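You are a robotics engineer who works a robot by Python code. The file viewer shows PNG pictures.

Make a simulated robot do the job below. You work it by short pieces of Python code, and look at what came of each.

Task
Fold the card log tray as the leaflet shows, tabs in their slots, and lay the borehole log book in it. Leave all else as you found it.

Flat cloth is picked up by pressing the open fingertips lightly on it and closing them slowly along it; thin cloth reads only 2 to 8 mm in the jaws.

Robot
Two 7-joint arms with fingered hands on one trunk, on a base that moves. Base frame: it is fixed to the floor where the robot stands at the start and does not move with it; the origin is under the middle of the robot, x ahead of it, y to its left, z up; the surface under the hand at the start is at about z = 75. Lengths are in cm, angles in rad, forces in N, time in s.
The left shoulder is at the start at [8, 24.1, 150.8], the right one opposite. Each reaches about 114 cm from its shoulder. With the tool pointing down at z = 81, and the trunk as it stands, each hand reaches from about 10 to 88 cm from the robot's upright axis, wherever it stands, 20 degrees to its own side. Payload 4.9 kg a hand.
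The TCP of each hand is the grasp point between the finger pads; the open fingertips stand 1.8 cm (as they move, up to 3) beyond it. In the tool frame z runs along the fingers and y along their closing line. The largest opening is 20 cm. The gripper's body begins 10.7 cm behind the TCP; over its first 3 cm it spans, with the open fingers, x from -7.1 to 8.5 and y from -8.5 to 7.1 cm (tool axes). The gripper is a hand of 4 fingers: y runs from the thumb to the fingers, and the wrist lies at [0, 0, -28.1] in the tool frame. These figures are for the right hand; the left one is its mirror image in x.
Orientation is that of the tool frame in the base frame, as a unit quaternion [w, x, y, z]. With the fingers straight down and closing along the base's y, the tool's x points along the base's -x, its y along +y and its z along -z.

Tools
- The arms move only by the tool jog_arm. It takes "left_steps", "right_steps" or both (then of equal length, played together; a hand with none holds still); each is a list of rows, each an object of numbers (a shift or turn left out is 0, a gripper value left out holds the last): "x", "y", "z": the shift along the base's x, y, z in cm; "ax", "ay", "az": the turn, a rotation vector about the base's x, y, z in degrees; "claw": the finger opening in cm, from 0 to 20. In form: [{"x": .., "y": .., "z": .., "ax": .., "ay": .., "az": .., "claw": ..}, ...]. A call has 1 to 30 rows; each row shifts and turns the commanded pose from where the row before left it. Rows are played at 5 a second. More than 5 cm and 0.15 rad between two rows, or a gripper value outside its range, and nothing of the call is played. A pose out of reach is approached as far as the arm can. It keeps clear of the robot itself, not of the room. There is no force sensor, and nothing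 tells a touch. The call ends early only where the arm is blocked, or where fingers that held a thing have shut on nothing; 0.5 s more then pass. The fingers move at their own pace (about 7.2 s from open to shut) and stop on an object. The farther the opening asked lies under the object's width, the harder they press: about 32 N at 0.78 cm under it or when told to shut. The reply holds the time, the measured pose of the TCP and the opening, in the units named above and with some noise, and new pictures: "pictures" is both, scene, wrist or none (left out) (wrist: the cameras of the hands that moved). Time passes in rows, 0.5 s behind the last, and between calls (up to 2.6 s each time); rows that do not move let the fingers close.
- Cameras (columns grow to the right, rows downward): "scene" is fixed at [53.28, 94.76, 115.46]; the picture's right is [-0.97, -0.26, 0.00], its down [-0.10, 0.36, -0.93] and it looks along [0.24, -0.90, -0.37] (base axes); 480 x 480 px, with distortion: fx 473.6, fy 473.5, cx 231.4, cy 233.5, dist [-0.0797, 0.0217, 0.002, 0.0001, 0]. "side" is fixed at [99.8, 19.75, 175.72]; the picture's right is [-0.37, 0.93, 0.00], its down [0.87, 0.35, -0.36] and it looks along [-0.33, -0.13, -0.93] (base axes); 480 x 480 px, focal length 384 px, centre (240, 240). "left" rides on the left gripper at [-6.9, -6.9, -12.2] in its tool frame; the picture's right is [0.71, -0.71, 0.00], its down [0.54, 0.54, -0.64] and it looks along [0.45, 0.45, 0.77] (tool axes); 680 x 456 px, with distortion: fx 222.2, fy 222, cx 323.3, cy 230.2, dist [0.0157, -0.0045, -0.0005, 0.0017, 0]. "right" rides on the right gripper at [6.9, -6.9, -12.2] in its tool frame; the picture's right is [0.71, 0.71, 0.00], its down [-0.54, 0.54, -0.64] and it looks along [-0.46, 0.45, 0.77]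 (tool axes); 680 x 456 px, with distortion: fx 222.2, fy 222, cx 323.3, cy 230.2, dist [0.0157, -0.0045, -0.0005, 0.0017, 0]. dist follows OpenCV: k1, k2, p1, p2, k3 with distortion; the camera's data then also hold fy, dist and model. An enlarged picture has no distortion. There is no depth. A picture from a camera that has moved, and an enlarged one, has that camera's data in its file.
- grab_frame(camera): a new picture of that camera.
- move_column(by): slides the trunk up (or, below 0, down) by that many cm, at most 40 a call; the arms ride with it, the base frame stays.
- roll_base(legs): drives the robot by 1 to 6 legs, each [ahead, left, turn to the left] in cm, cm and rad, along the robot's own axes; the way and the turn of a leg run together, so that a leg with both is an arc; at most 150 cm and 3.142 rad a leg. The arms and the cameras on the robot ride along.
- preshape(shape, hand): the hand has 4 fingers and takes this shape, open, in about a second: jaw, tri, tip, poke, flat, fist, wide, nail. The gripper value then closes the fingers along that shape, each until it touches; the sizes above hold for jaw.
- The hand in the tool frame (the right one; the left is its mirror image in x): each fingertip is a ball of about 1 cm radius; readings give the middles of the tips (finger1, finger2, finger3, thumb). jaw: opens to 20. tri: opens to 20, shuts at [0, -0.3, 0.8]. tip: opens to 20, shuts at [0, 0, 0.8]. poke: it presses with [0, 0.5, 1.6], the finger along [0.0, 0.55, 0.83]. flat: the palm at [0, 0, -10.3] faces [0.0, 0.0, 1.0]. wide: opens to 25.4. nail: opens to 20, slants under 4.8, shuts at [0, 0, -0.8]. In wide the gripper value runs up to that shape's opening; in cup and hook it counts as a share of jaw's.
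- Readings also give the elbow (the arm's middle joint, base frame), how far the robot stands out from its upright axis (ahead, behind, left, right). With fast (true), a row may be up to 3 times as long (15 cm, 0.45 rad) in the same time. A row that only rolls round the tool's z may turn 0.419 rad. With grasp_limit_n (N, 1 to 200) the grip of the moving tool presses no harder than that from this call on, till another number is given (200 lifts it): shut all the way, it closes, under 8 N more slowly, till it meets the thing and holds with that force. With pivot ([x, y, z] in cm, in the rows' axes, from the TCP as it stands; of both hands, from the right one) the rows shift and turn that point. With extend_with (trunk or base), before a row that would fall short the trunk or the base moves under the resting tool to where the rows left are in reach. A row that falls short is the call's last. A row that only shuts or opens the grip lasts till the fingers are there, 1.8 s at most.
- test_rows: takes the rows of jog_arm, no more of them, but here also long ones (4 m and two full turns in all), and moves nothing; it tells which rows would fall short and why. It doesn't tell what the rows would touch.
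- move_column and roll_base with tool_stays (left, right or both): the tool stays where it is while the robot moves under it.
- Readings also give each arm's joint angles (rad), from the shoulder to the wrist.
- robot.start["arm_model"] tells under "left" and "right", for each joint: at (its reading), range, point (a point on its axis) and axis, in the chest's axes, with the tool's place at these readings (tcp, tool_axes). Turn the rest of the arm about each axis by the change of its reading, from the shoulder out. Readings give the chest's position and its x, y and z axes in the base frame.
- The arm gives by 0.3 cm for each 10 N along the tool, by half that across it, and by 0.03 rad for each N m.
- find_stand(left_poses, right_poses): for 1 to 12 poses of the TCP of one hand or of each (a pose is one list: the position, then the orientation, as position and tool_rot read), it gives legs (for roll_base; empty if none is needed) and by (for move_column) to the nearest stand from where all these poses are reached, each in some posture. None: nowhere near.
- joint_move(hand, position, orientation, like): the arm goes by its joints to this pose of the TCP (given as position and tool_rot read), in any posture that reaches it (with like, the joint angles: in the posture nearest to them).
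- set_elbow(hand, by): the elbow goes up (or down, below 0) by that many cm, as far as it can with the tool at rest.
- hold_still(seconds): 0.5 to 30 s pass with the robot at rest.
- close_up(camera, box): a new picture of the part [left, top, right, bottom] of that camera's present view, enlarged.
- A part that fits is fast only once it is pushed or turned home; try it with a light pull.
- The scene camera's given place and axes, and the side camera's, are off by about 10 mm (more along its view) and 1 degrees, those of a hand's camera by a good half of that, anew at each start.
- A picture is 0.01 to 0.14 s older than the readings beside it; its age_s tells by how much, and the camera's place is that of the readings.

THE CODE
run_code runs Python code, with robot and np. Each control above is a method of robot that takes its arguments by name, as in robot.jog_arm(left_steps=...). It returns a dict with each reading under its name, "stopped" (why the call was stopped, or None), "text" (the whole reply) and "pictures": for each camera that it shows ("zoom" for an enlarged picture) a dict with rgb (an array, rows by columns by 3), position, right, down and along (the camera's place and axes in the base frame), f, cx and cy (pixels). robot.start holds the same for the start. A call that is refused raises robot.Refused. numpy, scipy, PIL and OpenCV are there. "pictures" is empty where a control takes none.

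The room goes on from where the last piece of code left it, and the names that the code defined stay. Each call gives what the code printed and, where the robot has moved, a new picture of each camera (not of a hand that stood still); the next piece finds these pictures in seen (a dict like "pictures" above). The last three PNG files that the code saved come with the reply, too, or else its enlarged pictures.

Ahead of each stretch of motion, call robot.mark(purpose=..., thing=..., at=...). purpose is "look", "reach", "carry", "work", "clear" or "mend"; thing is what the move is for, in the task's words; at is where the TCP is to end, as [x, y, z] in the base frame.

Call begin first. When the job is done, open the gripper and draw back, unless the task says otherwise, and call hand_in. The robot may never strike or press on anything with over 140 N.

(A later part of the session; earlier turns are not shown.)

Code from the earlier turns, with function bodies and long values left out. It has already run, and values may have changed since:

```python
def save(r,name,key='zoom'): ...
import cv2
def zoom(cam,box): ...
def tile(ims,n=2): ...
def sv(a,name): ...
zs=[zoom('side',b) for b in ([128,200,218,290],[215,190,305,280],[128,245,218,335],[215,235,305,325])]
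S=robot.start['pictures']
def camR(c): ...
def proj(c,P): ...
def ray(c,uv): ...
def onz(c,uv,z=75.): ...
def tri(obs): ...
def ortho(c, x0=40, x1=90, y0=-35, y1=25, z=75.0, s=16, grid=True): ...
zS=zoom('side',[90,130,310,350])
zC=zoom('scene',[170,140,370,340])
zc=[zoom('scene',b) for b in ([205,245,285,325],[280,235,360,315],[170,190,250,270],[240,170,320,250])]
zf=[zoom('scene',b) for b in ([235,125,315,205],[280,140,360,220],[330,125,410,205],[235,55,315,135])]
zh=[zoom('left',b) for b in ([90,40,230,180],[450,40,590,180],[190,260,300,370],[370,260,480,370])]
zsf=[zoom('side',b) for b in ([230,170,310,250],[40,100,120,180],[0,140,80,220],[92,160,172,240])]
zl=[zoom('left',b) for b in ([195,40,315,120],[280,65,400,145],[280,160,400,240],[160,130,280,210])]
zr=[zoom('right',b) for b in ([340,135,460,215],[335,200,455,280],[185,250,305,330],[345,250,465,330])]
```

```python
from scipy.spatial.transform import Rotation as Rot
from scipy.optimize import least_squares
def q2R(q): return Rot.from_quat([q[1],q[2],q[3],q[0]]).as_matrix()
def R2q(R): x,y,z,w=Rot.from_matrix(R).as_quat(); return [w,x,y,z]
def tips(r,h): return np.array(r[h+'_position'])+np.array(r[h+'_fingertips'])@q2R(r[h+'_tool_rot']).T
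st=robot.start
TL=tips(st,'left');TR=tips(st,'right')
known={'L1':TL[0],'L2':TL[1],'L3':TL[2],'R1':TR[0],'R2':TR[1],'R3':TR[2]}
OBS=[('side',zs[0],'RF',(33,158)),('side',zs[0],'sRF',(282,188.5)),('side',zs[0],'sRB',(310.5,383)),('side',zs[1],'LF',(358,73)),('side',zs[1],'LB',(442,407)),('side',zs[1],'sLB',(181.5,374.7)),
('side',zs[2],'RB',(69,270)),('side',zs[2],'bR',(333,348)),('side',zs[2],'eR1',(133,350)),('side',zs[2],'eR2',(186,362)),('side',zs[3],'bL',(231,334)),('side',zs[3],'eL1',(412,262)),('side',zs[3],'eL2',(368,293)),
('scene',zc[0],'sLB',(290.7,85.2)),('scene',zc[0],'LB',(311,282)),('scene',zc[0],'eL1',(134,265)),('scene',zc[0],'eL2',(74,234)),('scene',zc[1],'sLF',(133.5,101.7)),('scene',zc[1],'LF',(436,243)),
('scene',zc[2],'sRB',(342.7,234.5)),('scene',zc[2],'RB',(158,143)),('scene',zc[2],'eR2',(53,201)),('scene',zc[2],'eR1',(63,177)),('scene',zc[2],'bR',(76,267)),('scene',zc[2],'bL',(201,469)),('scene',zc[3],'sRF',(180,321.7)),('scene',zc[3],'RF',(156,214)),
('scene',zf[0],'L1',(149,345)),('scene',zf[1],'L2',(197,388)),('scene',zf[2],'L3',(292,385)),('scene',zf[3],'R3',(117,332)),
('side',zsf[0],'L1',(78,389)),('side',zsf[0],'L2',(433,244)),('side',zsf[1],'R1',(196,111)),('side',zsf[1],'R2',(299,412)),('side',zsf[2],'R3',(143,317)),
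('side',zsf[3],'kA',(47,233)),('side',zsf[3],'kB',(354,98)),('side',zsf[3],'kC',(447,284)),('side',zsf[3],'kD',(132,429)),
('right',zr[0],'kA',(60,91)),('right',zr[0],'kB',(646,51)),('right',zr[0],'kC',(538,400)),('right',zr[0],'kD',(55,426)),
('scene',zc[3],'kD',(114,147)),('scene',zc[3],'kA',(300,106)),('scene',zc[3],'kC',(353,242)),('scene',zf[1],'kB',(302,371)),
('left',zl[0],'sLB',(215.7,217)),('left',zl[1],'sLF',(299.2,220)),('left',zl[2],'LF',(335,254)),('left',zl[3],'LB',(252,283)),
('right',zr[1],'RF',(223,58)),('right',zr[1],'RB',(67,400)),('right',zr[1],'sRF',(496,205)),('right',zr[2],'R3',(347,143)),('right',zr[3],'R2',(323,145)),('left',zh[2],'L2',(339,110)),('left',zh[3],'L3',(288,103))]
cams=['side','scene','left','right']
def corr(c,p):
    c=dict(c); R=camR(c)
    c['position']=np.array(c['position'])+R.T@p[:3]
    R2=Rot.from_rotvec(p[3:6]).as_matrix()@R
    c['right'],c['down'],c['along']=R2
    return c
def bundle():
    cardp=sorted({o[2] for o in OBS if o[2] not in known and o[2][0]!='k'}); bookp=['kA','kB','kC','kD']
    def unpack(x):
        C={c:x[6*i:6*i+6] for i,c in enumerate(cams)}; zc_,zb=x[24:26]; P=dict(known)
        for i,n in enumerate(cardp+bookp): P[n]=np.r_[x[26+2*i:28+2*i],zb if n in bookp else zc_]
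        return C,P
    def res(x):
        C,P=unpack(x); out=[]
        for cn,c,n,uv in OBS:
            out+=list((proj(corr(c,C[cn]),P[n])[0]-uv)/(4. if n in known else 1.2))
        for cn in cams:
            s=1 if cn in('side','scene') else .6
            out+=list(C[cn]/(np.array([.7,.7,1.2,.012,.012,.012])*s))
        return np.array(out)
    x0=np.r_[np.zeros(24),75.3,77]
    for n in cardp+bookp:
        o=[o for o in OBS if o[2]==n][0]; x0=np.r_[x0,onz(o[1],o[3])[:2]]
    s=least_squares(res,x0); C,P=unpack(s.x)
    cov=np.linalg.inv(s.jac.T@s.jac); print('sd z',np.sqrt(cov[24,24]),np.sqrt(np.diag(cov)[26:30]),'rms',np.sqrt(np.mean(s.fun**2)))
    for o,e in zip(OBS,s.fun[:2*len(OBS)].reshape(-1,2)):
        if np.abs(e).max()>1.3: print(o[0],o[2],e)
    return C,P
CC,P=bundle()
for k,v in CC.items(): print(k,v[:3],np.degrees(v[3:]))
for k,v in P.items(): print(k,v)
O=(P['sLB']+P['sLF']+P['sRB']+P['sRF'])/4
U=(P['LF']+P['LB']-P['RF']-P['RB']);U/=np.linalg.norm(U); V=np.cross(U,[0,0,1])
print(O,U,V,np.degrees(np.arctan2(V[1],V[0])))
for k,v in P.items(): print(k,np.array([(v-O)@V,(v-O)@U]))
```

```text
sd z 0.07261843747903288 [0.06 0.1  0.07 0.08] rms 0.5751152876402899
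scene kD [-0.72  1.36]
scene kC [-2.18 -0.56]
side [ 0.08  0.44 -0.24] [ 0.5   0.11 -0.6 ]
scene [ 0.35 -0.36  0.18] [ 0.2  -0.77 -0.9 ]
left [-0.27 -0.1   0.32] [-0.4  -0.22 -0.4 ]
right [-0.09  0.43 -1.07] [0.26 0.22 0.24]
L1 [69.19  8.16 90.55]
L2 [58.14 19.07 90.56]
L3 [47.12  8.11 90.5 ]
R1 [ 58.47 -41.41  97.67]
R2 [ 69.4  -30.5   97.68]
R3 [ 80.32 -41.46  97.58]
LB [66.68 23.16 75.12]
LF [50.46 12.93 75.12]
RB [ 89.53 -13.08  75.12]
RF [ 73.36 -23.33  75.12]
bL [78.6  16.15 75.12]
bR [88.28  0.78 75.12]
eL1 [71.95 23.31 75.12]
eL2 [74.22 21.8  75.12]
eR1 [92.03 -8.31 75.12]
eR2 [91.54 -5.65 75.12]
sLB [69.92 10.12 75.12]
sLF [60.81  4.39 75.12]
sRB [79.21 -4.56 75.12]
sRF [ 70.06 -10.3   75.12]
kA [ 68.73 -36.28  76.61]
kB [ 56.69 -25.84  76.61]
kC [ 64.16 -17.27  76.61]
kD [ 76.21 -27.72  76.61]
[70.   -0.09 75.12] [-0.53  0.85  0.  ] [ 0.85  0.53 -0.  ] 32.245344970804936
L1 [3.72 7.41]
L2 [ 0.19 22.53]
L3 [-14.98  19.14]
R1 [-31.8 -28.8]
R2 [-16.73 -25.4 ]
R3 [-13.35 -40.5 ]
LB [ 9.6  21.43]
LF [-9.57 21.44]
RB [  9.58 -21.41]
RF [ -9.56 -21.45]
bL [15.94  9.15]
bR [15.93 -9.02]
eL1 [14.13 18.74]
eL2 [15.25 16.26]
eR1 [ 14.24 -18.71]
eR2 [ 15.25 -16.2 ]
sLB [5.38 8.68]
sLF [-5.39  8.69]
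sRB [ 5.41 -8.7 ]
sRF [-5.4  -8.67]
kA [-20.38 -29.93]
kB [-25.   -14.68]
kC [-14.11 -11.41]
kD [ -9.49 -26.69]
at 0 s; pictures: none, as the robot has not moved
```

```python
def Z(cam,box): return corr(zoom(cam,box),CC[cam])
def G(cam): return corr(robot.grab_frame(camera=cam)['pictures'][cam],CC[cam])
def W(v,u,z): return np.r_[(O+V*v+U*u)[:2],z]
def toC(p): return np.array([(p-O)@V,(p-O)@U,p[2]])
def orthoC(c,v0=-14,v1=20,u0=-25,u1=25,z=75.12,s=28,step=2):
    H=int((v1-v0)*s);Wd=int((u1-u0)*s)
    X,Y=np.meshgrid(v1-np.arange(H)/s,u1-np.arange(Wd)/s,indexing='ij')
    Pp=O[None]+X.reshape(-1,1)*V+Y.reshape(-1,1)*U;Pp[:,2]=z
    uv=proj(c,Pp).astype(np.float32)
    im=cv2.remap(c['rgb'],uv[:,0].reshape(H,Wd),uv[:,1].reshape(H,Wd),cv2.INTER_CUBIC)
    for x in range(int(np.ceil(v0/step))*step,int(v1)+1,step):
        for y in range(int(np.ceil(u0/step))*step,int(u1)+1,step):
            cv2.drawMarker(im,(int((u1-y)*s),int((v1-x)*s)),(255,0,0),cv2.MARKER_CROSS,4,1)
        cv2.putText(im,str(x),(2,int((v1-x)*s)),0,0.4,(255,0,0))
    for y in range(int(np.ceil(u0/step))*step,int(u1)+1,step): cv2.putText(im,str(y),(int((u1-y)*s),10),0,0.4,(255,0,0))
    return im
sv(orthoC(Z('side',[128,175,302,349])),'a.png')
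sv(ortho(G('side'),30,125,-65,70,s=8),'b.png')
sv(Z('scene',[0,120,320,440]),'c.png')
```

```text
at 0 s; pictures: a.png, b.png, c.png
```

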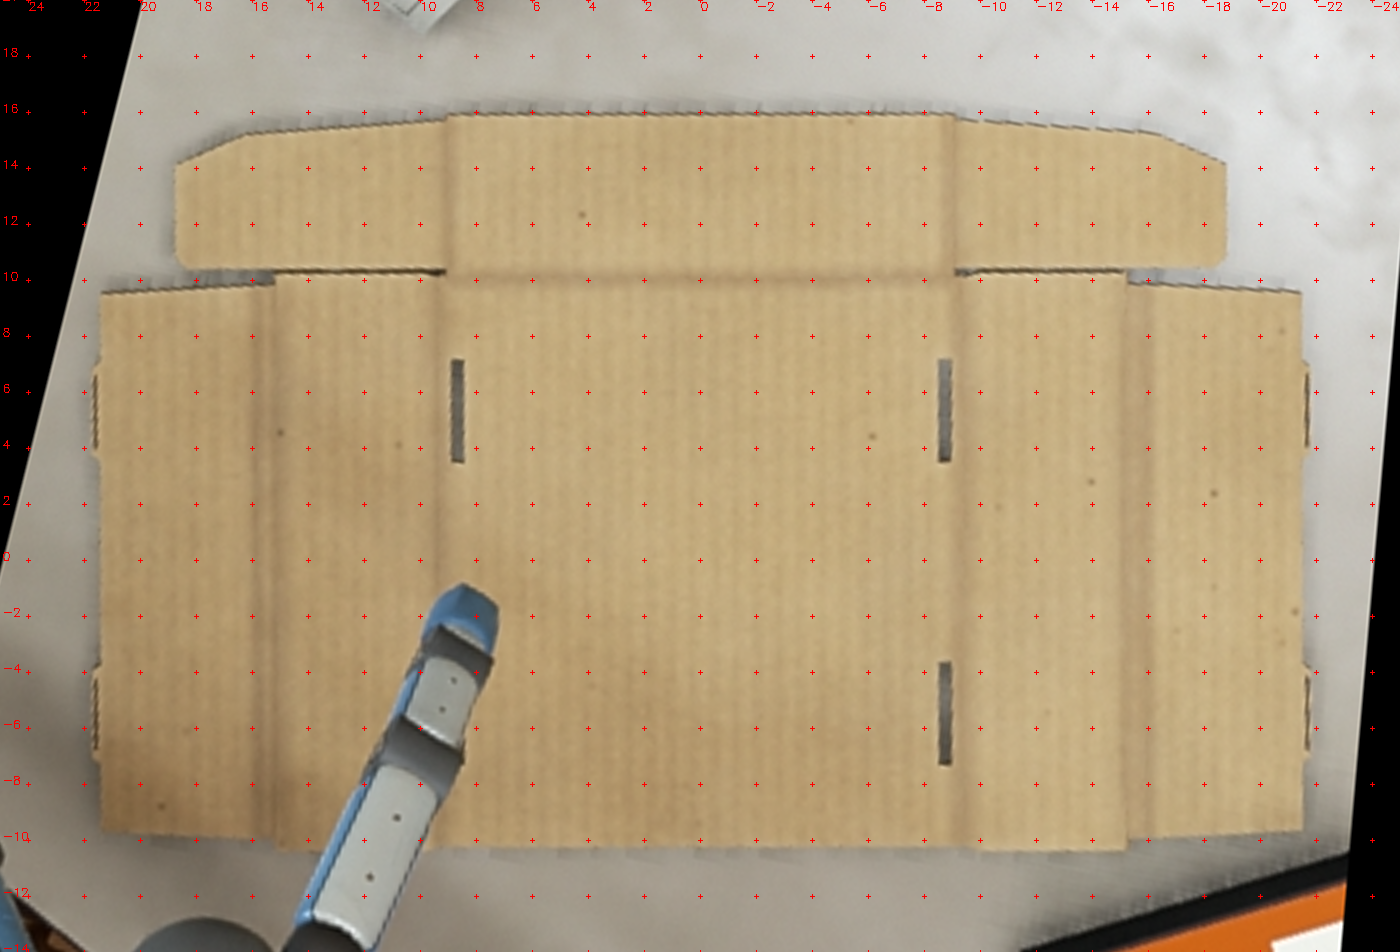

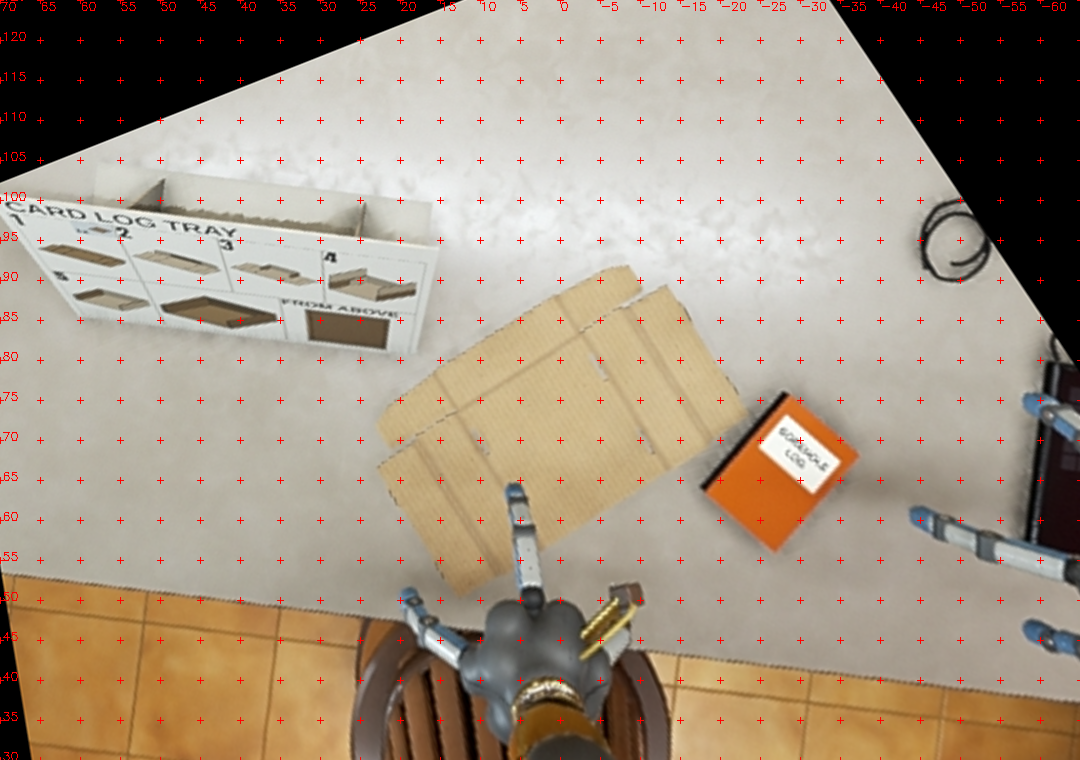

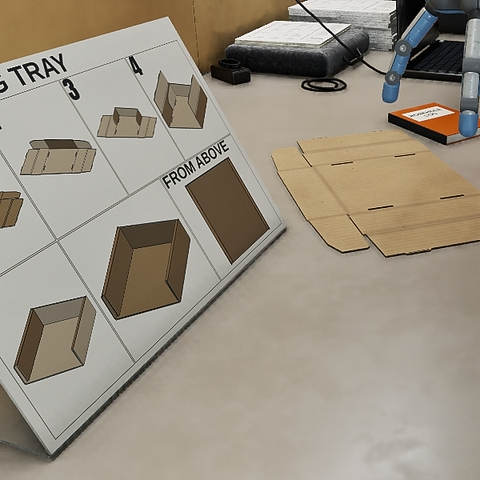

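```python
def zat(cam,p,half=20):
    c=corr(S[cam],CC[cam]) if cam in('side','scene') else G(cam)
    u,v=proj(c,p)[0]
    return Z(cam,[int(u-half),int(v-half),int(u-half)+2*half,int(v-half)+2*half])
ims=[]
for cam,p in (('scene',TL[0]),('scene',TL[1]),('scene',TL[2]),('side',TL[0]),('side',TL[1]),('side',TR[1])):
    z=zat(cam,p,12); im=z['rgb'].copy(); uv=proj(z,p)[0]; rr=z['f']/((p-z['position'])@z['along'])
    print(z['f'],rr,uv)
    cv2.circle(im,(int(uv[0]),int(uv[1])),int(rr),(255,0,0),1); ims.append(im)
sv(tile(ims,3),'a.png')
```

```text
6987.6 77.15249264843179 [241.88 246.85]
6987.6 89.29893348998182 [244.72 243.15]
6987.6 81.63764685866235 [241.28 242.63]
6152.7 67.26375629751898 [246.65 241.48]
6152.7 65.7383137604574 [250.7  254.09]
6152.7 68.45281179075634 [241.21 250.23]
at 0 s; pictures: a.png
```

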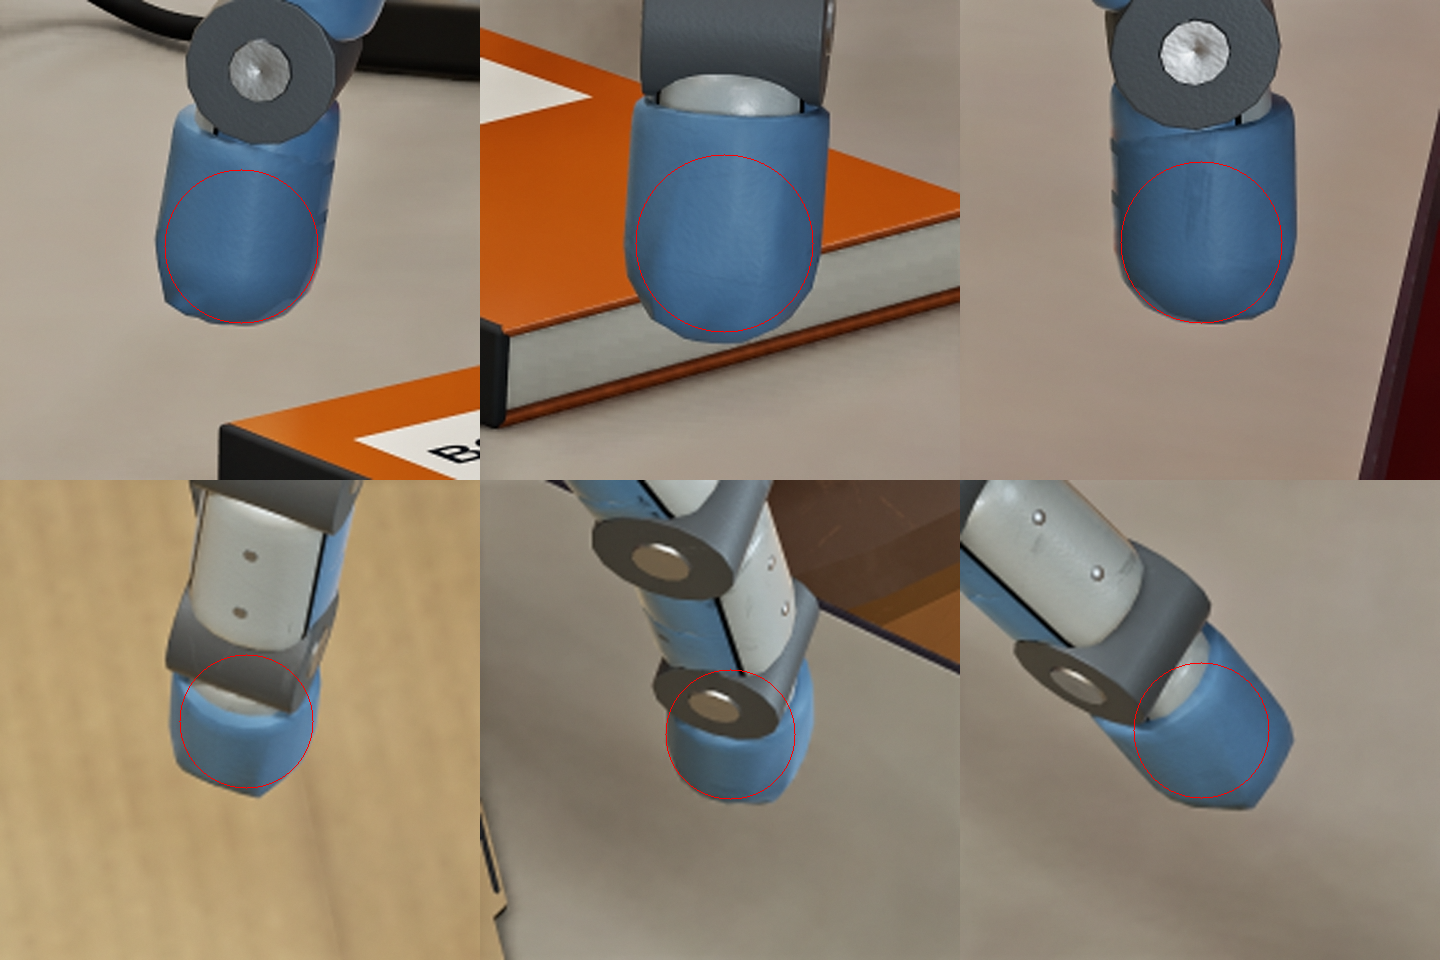

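```python
robot.mark(purpose="reach",thing="back wall of the card log tray",at=[81,7,76])
r=robot.preshape(shape='nail',hand='left'); print(r['text'])
sv(Z('scene',[200,40,420,260]),'a.png'); sv(Z('side',[190,110,330,250]),'b.png')
sS=corr(S['side'],CC['side']); sC=corr(S['scene'],CC['scene'])
p=tri([(sS,(235,352)),(sC,(107,130))]);print(p,toC(p[0]))
p=tri([(sS,(263,308)),(sC,(189,272))]);print(p,toC(p[0]))
```

```text
time_s: 0.9
left_position: [58.17, 8.08, 91.37]
left_tool_rot: [-0.001, -0.001, 1.0, 0.001]
left_width: 19.98
left_shape: nail
left_fingertips: [[-14.12, 0.0, -0.94], [0.02, 10.97, 0.79], [14.07, -0.02, -0.81], [0.0, -10.97, 0.84]]
left_joint angles: [-0.33, 0.19, 0.024, 1.777, -0.007, -1.965, 1.874]
left_elbow: [20.32, 20.39, 107.92]
right_position: [69.39, -41.45, 98.44]
right_tool_rot: [-0.001, 0.0, 1.0, 0.001]
right_width: 20.0
right_shape: jaw
right_fingertips: [[10.93, 0.01, 0.81], [0.0, 10.92, 0.8], [-10.92, -0.04, 0.86], [-0.03, -10.98, 0.88]]
right_joint angles: [0.363, 0.478, -0.122, 1.532, 0.063, -2.005, -1.799]
right_elbow: [30.91, -32.09, 112.86]
trunk travel left (down, up): [-52.6, 31.4]
robot x, y, heading: [0.02, -0.48, -0.0]
stands out: [81.4, 30.0, 33.9, 53.5]
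chest position: [0.62, -0.13, 150.76]
chest axes: [[1.0, 0.0, -0.004], [0.0, 1.0, 0.0011], [0.004, -0.0011, 1.0]]
(array([ 95.63,  16.78, 101.32]), [0.17, 0.17]) [ 30.67   0.59 101.32]
(array([80.8 , 18.25, 75.05]), [0.0, 0.0]) [18.92  9.75 75.05]
at 1 s; pictures: scene, side, a.png, b.png
```

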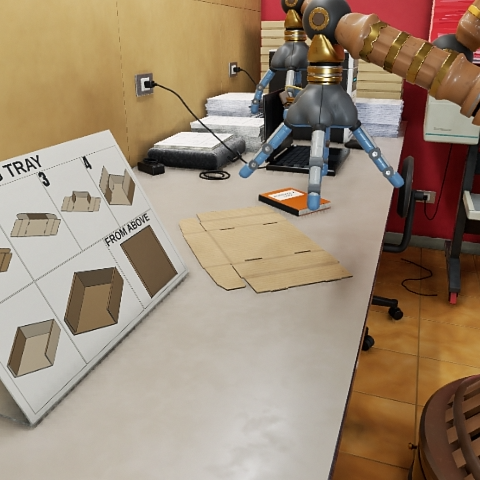

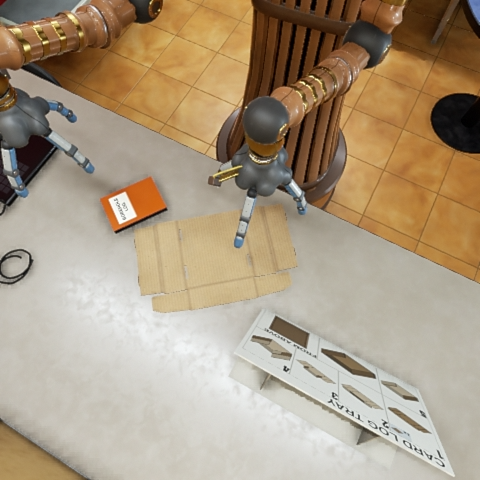

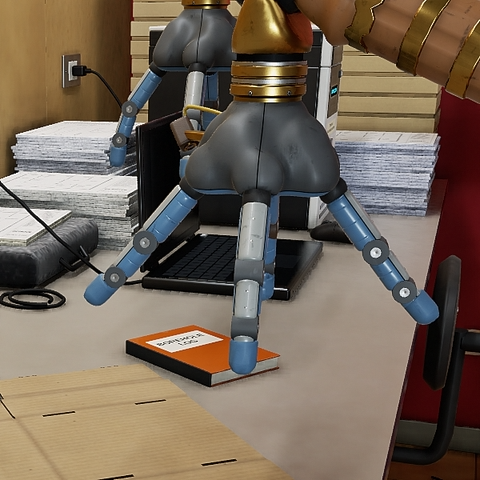

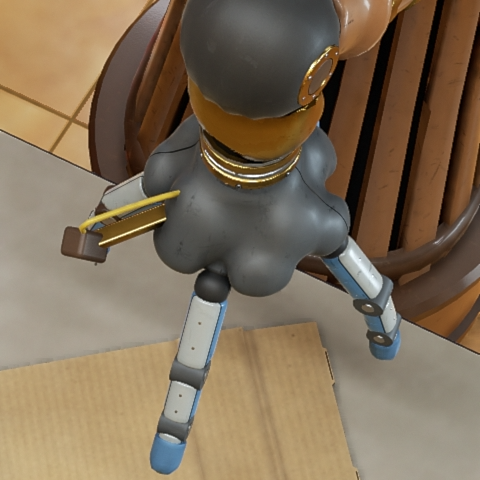

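```python
robot.mark(purpose="reach",thing="card log tray",at=[71,8,91])
r=robot.roll_base(legs=[[13,0,0]]); print(r['text'])
last=r
def head(): return np.degrees(np.arctan2(V[1],V[0]))
R0=np.diag([-1.,1,-1])
def ori(h,cam,tilt=0,az=0):
    """cam: card-frame heading of the hand camera before tilting; wrist leans toward card azimuth az"""
    c0=-45 if h=='left' else -135
    Rz=Rot.from_euler('z',cam+head()-c0,degrees=True).as_matrix()
    a=np.radians(az+head()); ax=np.cross([0,0,1],[np.cos(a),np.sin(a),0])
    return Rot.from_rotvec(ax*np.radians(tilt)).as_matrix()@Rz@R0
CMD={}
def sync(r,hs=('left','right')):
    for h in hs: CMD[h]=[np.array(r[h+'_position'],float),q2R(r[h+'_tool_rot']),CMD[h][2] if h in CMD else 20.]
sync(r)
def rows_of(h,poses):
    p,R,w=CMD[h]; rows=[]
    for p2,R2,w2 in poses:
        d=p2-p; a=np.degrees(Rot.from_matrix(R2@R.T).as_rotvec())
        rows.append(dict(x=float(d[0]),y=float(d[1]),z=float(d[2]),ax=float(a[0]),ay=float(a[1]),az=float(a[2]),claw=float(w2))); p,R=p2,R2
    return rows
ZT=74.85
pL=W(13.3,2,ZT+4);RL=ori('left',-135)
RR=ori('right',115,50,205); pR=W(-5,0,ZT+4.5)
print(RL,RR)
print(robot.test_rows(left_steps=rows_of('left',[(pL,RL,4.8)]),right_steps=rows_of('right',[(pR,RR,1.5)]))['text'])
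```

```text
time_s: 3.0
left_position: [70.98, 8.46, 91.48]
left_tool_rot: [-0.001, -0.001, 1.0, 0.001]
left_width: 19.95
left_shape: nail
left_fingertips: [[-14.69, 0.04, -1.3], [0.02, 10.97, 0.79], [14.68, -0.08, -1.33], [0.0, -10.97, 0.84]]
left_joint angles: [-0.33, 0.19, 0.026, 1.777, -0.007, -1.965, 1.874]
left_elbow: [32.81, 20.25, 107.66]
right_position: [82.17, -41.11, 98.39]
right_tool_rot: [-0.001, -0.001, 1.0, 0.001]
right_width: 20.0
right_shape: jaw
right_fingertips: [[10.93, 0.01, 0.81], [0.0, 10.92, 0.8], [-10.92, -0.04, 0.86], [-0.03, -10.98, 0.88]]
right_joint angles: [0.363, 0.478, -0.122, 1.534, 0.063, -2.007, -1.798]
right_elbow: [43.6, -32.07, 113.02]
trunk travel left (down, up): [-52.6, 31.4]
robot x, y, heading: [12.2, -0.15, 0.002]
stands out: [81.4, 30.0, 33.9, 53.5]
chest position: [13.29, -0.13, 150.86]
chest axes: [[1.0, 0.0035, -0.0045], [-0.0035, 1.0, 0.0011], [0.0045, -0.0011, 1.0]]
[[-0.53  0.85  0.  ]
 [ 0.85  0.53  0.  ]
 [ 0.    0.   -1.  ]] [[-0.35  0.84  0.41]
 [ 0.76 -0.    0.64]
 [ 0.54  0.54 -0.64]]
every row is in reach
left fingertips at the last pose, as now bent (base frame): [[87.8, -3.6, 80.2], [89.2, 14.6, 78.1], [72.1, 21.1, 80.2], [70.6, 2.9, 78.1]]
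right fingertips at the last pose, as now bent (base frame): [[62.2, 6.2, 84.9], [75.2, -2.1, 84.9], [69.8, -10.5, 73.1], [56.8, -2.2, 73.0]]
at 3 s; pictures: scene, right, left, side
```

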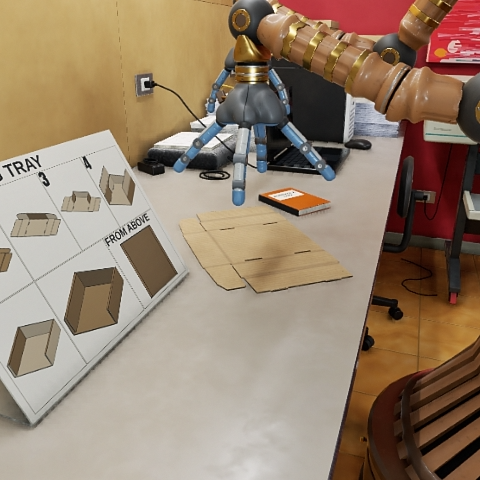

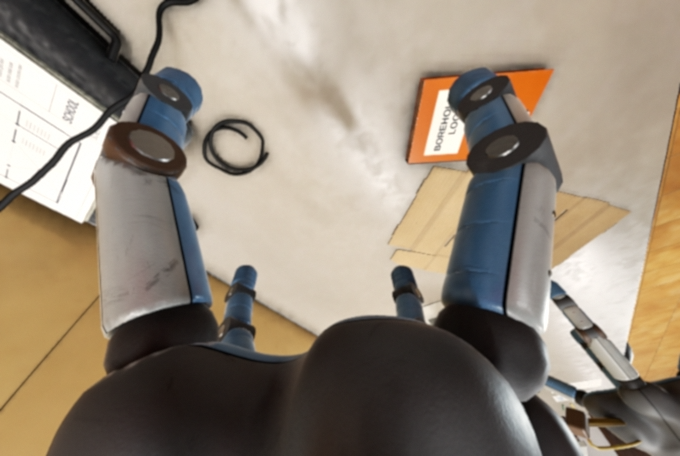

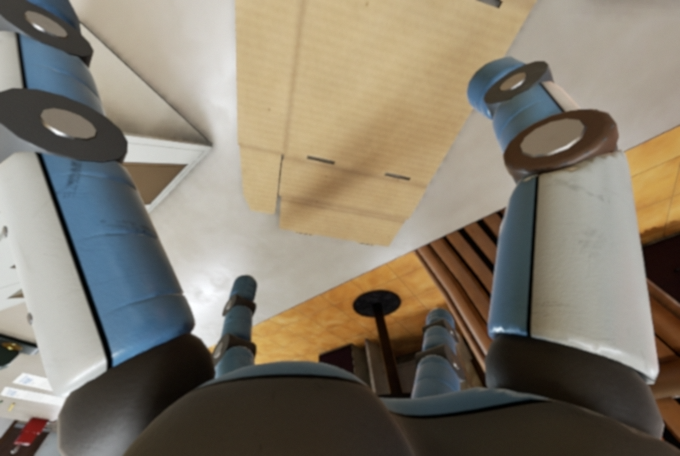

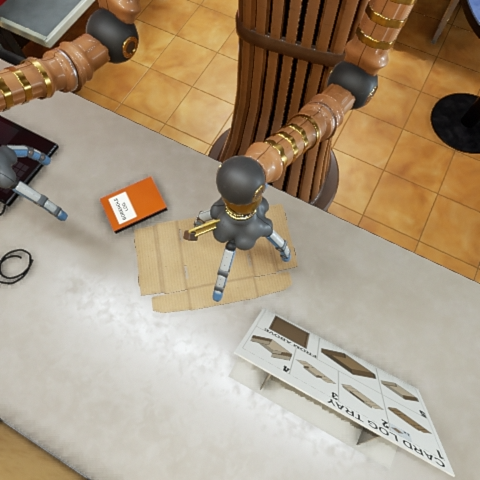

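```python
def tipcheck(r,items,name='a.png',half=12):
    ims=[];zz=[]
    for cam,h,i in items:
        p=tips(r,h)[i]
        z=zat(cam,p,half); im=z['rgb'].copy(); uv=proj(z,p)[0]; rr=z['f']/((p-z['position'])@z['along'])
        cv2.circle(im,(int(round(uv[0])),int(round(uv[1]))),int(rr),(255,0,0),1); ims.append(im); zz.append(z); print(cam,h,i,uv,round(rr,1))
    sv(tile(ims,3),name); return zz
zz1=tipcheck(r,[('scene','left',0),('scene','left',1),('scene','left',2),('side','left',0),('side','left',1),('side','right',1)]); r1=r
def overlay(z,pts,col=(255,0,0)):
    im=z['rgb'].copy()
    for uv in proj(z,pts):
        if np.abs(uv).max()<5000: cv2.drawMarker(im,(int(round(uv[0])),int(round(uv[1]))),col,cv2.MARKER_CROSS,8,1)
    return im
cardpts=[v for k,v in P.items() if k not in known]
zl2=[zoom('left',b) for b in ([230,140,380,240],[310,150,460,250])]
zr2=[zoom('right',b) for b in ([375,160,525,260],[510,160,660,260])]
sv(tile([overlay(corr(z,CC['left']),cardpts) for z in zl2]+[overlay(corr(z,CC['right']),cardpts) for z in zr2]),'b.png')
```

```text
scene left 0 [251.49 246.26] 75.0
scene left 1 [250.14 251.32] 86.5
scene left 2 [239.87 255.15] 80.7
side left 0 [249.21 247.65] 73.2
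side left 1 [254.61 253.67] 68.9
side right 1 [243.03 250.18] 71.7
at 3 s; pictures: a.png, b.png
```

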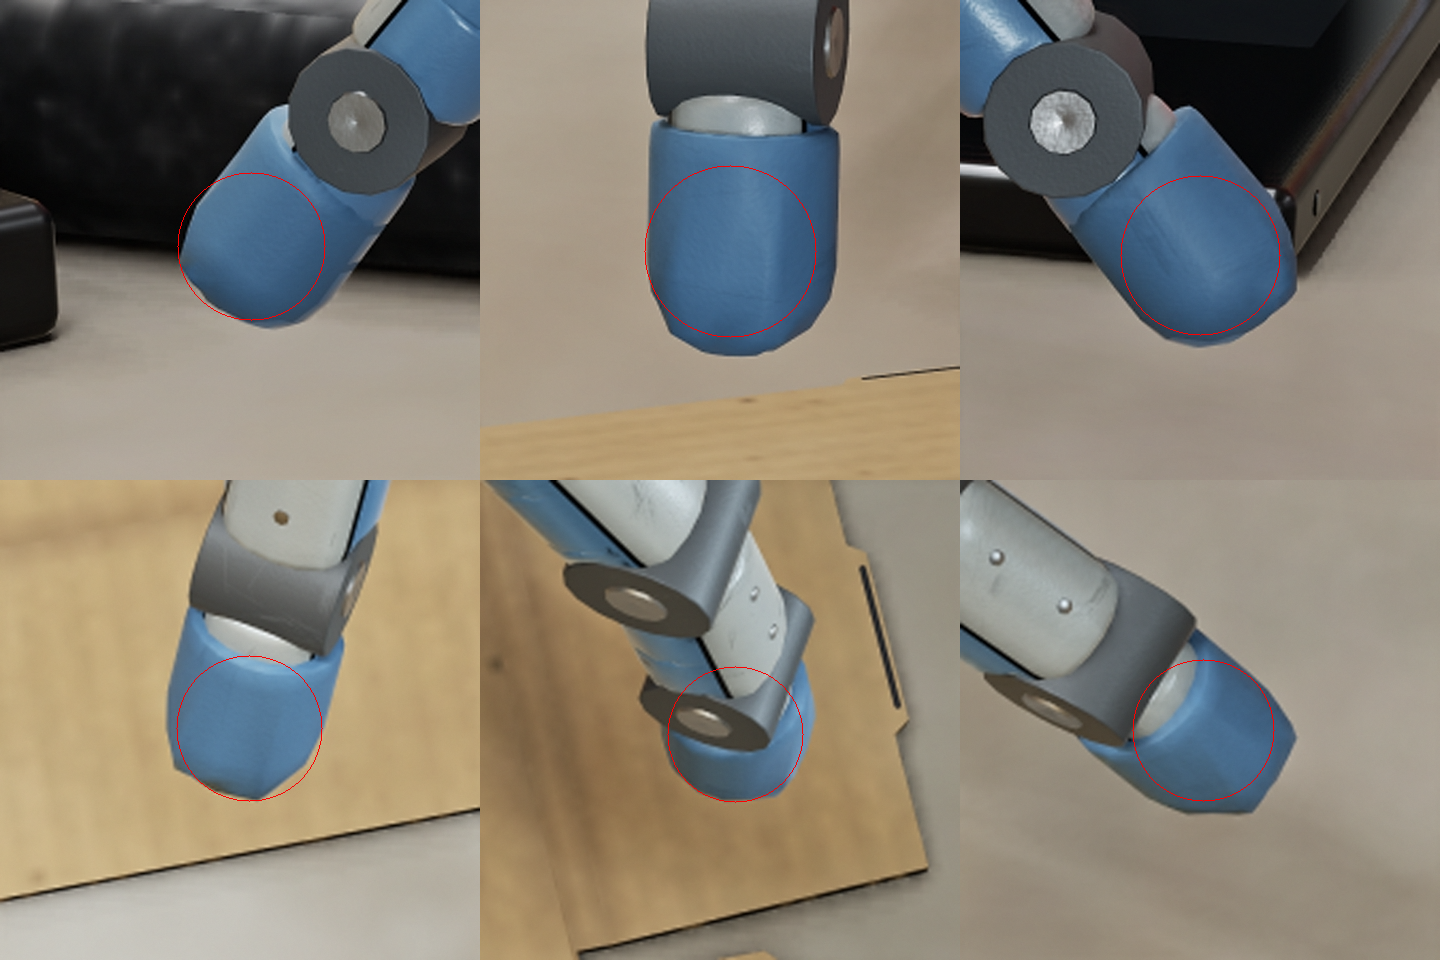

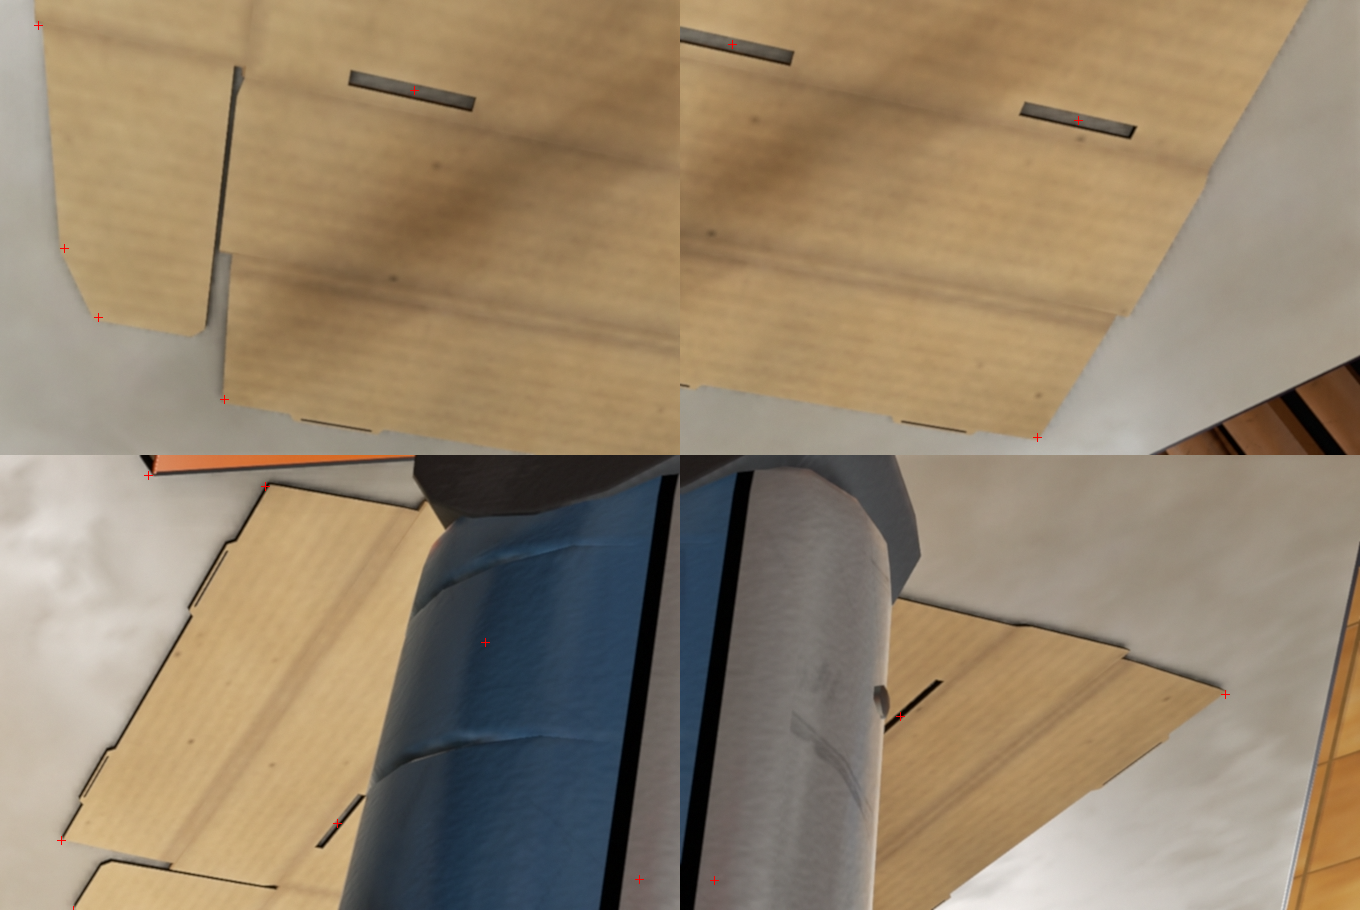

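```python
from scipy.spatial.transform import Slerp
def ease(t): return t*t*(3-2*t)
def seg(a,b,n,w=None,e=True):
    s=Slerp([0,1],Rot.from_matrix([a[1],b[1]])); out=[]
    for i in range(1,n+1):
        t=ease(i/n) if e else i/n
        out.append((a[0]+(b[0]-a[0])*t,s(t).as_matrix(),b[2] if w is None else w))
    return out
def status(r,hs=('left','right')):
    for h in hs:
        p=np.array(r[h+'_position']);R=q2R(r[h+'_tool_rot'])
        d=p-CMD[h][0]
        print(h,'card',toC(p),'err vuz',np.array([d@V,d@U,d[2]]),'rot err',np.degrees(Rot.from_matrix(R@CMD[h][1].T).as_rotvec()),'w',r[h+'_width'])
        print('   tips tool',r[h+'_fingertips'],'\n   tips card',[list(np.round(toC(t)-[0,0,ZT],2).tolist()) for t in tips(r,h)],'\n   q',r[h+'_joint angles'],'elbow',r[h+'_elbow'])
def go(L=None,R=None,test=False,**kw):
    global last
    a={}
    if L and R:
        n=max(len(L),len(R)); L=L+[L[-1]]*(n-len(L)); R=R+[R[-1]]*(n-len(R))
    if L: a['left_steps']=rows_of('left',L)
    if R: a['right_steps']=rows_of('right',R)
    if test:
        t=robot.test_rows(**a)['text']; print(t.split('fingertips')[0]); return t
    r=robot.jog_arm(**a,**kw); last=r
    if L: CMD['left']=list(L[-1])
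    if R: CMD['right']=list(R[-1])
    print('t',r['time_s'],'stopped:',r['stopped'])
    if r['stopped']: print(r['text'])
    status(r,[h for h,x in(('left',L),('right',R)) if x])
    return r
Lp=seg(CMD['left'],(W(13.6,2,ZT+3),RL,4.7),30); Rp=seg(CMD['right'],(pR,RR,1.5),30)
t=go(Lp,Rp,test=True)
if t.startswith('every row'):
    robot.mark(purpose="reach",thing="back wall of the card log tray",at=Lp[-1][0].tolist())
    r=go(Lp,Rp)
    sv(Z('scene',[150,90,390,330]),'a.png'); sv(Z('side',[130,170,320,360]),'b.png')
```

```text
every row is in reach
left 
t 9.9 stopped: None
left card [13.49  2.27 77.96] err vuz [-0.11  0.27  0.11] rot err [0.06 0.1  0.27] w 4.82
   tips tool [[-14.69, 0.04, -1.3], [0.04, 3.32, -0.78], [14.68, -0.08, -1.33], [0.03, -3.35, -0.71]] 
   tips card [[13.6, -12.42, 4.38], [16.81, 2.32, 3.89], [13.34, 16.94, 4.47], [10.14, 2.28, 3.82]] 
   q [-0.195, 0.37, -0.086, 1.197, 0.03, -1.566, 0.84] elbow [40.16, 19.94, 110.56]
right card [-5.06  0.08 79.59] err vuz [-0.06  0.08  0.24] rot err [-0.46  0.26  0.17] w 1.45
   tips tool [[1.68, -0.03, 0.84], [0.03, 1.76, 0.82], [-1.69, -0.03, 0.8], [-0.02, -1.67, 0.77]] 
   tips card [[-4.31, 1.77, 5.08], [-3.23, -0.42, 5.17], [-4.72, -1.06, 3.3], [-5.73, 1.05, 3.33]] 
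   q [0.044, -0.257, -0.105, 1.716, 0.775, -1.023, -0.433] elbow [13.43, -23.12, 106.44]
at 10 s; pictures: scene, right, left, side, a.png, b.png
```

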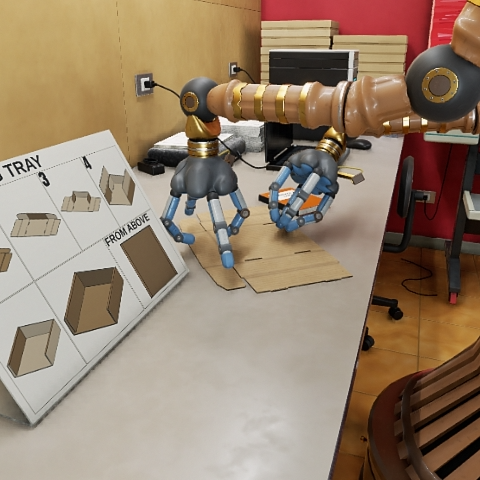

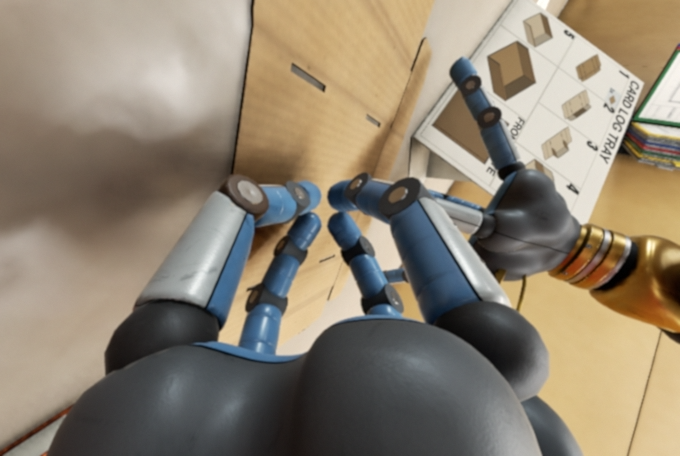

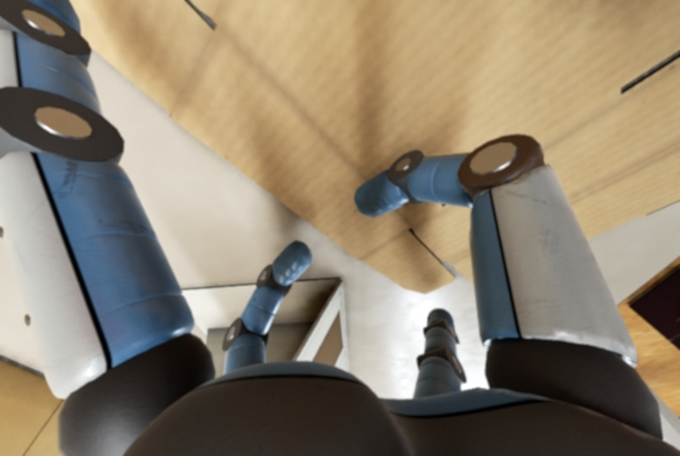

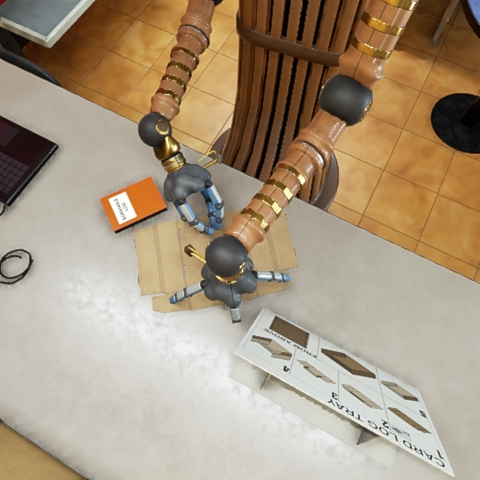

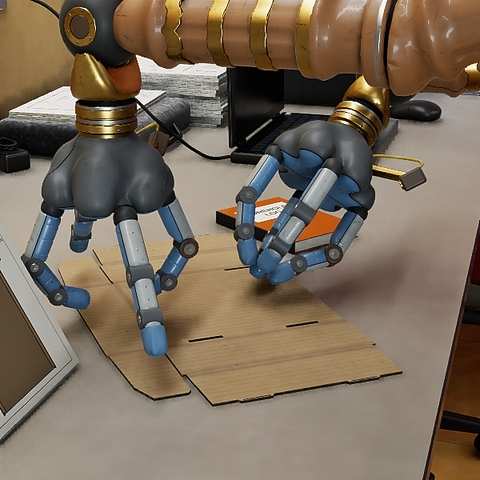

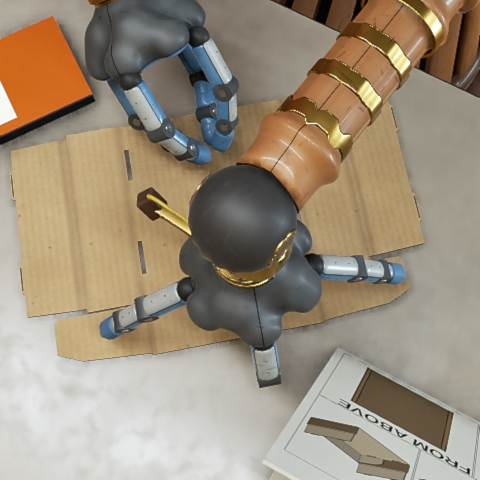

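```python
zz2=tipcheck(r,[('scene','left',1),('scene','right',3),('scene','left',2)],half=16); r2=r
zA=zat('scene',np.array(r['left_position'])+[0,0,6],48); zB=zat('scene',np.array(r['right_position'])+[-4,-4,4],48)
sv(tile([zA,zB]),'b.png')
zl3=Z('left',[220,200,370,300]); 
edge=[W(15.95,u,75.12) for u in range(-8,9,2)]
sv(tile([overlay(zl3,edge+list(tips(r,'left'))),Z('left',[340,130,490,230])]),'c.png')
```

```text
scene left 1 [252.29 246.82] 73.0
scene right 3 [239.97 245.68] 67.5
scene left 2 [244.06 240.73] 83.5
at 10 s; pictures: a.png, b.png, c.png
```

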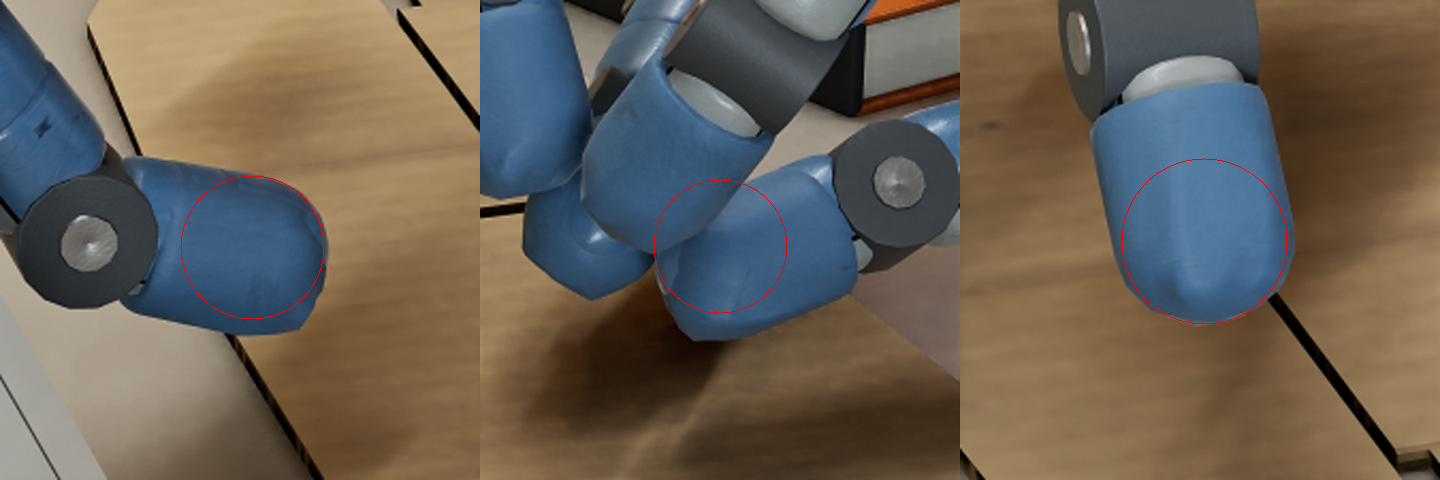

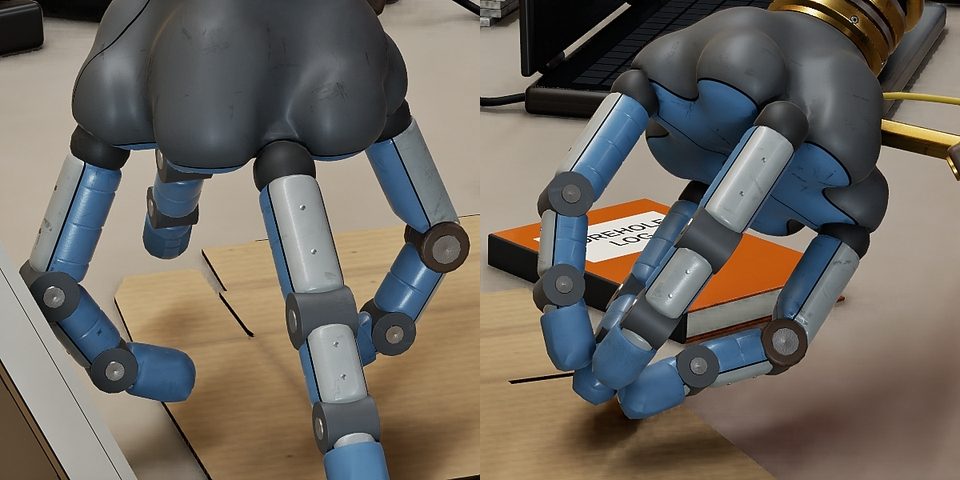

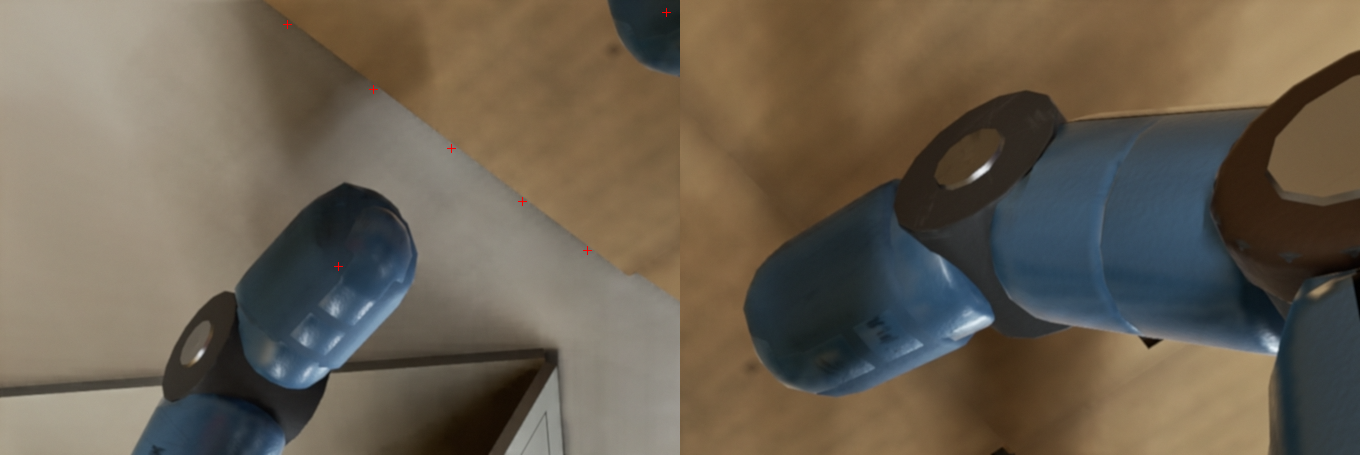

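```python
def capin(z,uv,r,h,axis,off):
    p=np.array(r[h+'_position']);R=q2R(r[h+'_tool_rot']); o,v=ray(z,uv); o=R.T@(o-p); v=R.T@v
    return o+v*(off*np.sign(o[axis])-o[axis])/v[axis]
print('L',capin(zz2[0],(90,243),r2,'left',0,1.15),capin(zA,(55,296),r2,'left',0,1.2),capin(zz2[0],(300,329),r2,'left',0,.6))
print('R',capin(zB,(307,341),r2,'right',0,1.2),capin(zB,(218,366),r2,'right',0,1.15))
RL=ori('left',-135,7,0)
def at_tool(pw,R,pt): return np.array(pw)-R@np.array(pt,float)
F2=np.array([0.04,3.32,-0.78])
def Lball(v,u,z,R=None): 
    R=RL if R is None else R
    return (at_tool(W(v,u,ZT+z),R,F2),R,4.7)
Lp=seg(CMD['left'],Lball(17.5,0,0.95),8)
Rp=seg(CMD['right'],(CMD['right'][0]-[0,0,2.0],RR,1.5),8)
robot.mark(purpose="reach",thing="back wall of the card log tray",at=Lp[-1][0].tolist())
r=go(Lp,Rp)
zz3=tipcheck(r,[('scene','left',1),('scene','right',3)],half=16)
sv(overlay(Z('left',[220,190,370,290]),edge+list(tips(r,'left'))),'b.png')
```

```text
L [ 1.15  5.78 -1.63] [ 1.2   8.   -5.13] [0.6  2.83 0.29]
R [ 1.2  -5.95 -4.5 ] [ 1.15 -3.23 -1.2 ]
t 12.2 stopped: None
left card [13.82  0.24 75.55] err vuz [-0.29  0.28  0.12] rot err [-0.06  0.25  0.25] w 4.82
   tips tool [[-14.69, 0.04, -1.3], [0.04, 3.32, -0.78], [14.68, -0.08, -1.33], [0.03, -3.35, -0.71]] 
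   tips card [[14.09, -14.45, 1.96], [17.21, 0.29, 1.06], [13.84, 14.92, 2.05], [10.59, 0.25, 1.83]] 
   q [-0.201, 0.503, -0.056, 0.925, 0.119, -1.513, 0.801] elbow [45.21, 19.02, 113.76]
right card [-5.01  0.11 77.8 ] err vuz [-0.01  0.11  0.45] rot err [-0.17  0.02  0.17] w 1.54
   tips tool [[1.68, -0.03, 0.84], [0.03, 1.76, 0.82], [-1.63, 0.0, 0.73], [-0.04, -1.54, 0.66]] 
   tips card [[-4.27, 1.8, 3.3], [-3.19, -0.38, 3.39], [-4.69, -1.02, 1.6], [-5.66, 0.97, 1.67]] 
   q [0.044, -0.248, -0.103, 1.66, 0.805, -0.99, -0.476] elbow [13.75, -23.25, 106.49]
scene left 1 [244.26 250.07] 70.9
scene right 3 [244.39 244.69] 67.1
at 12 s; pictures: scene, right, left, side, a.png, b.png
```

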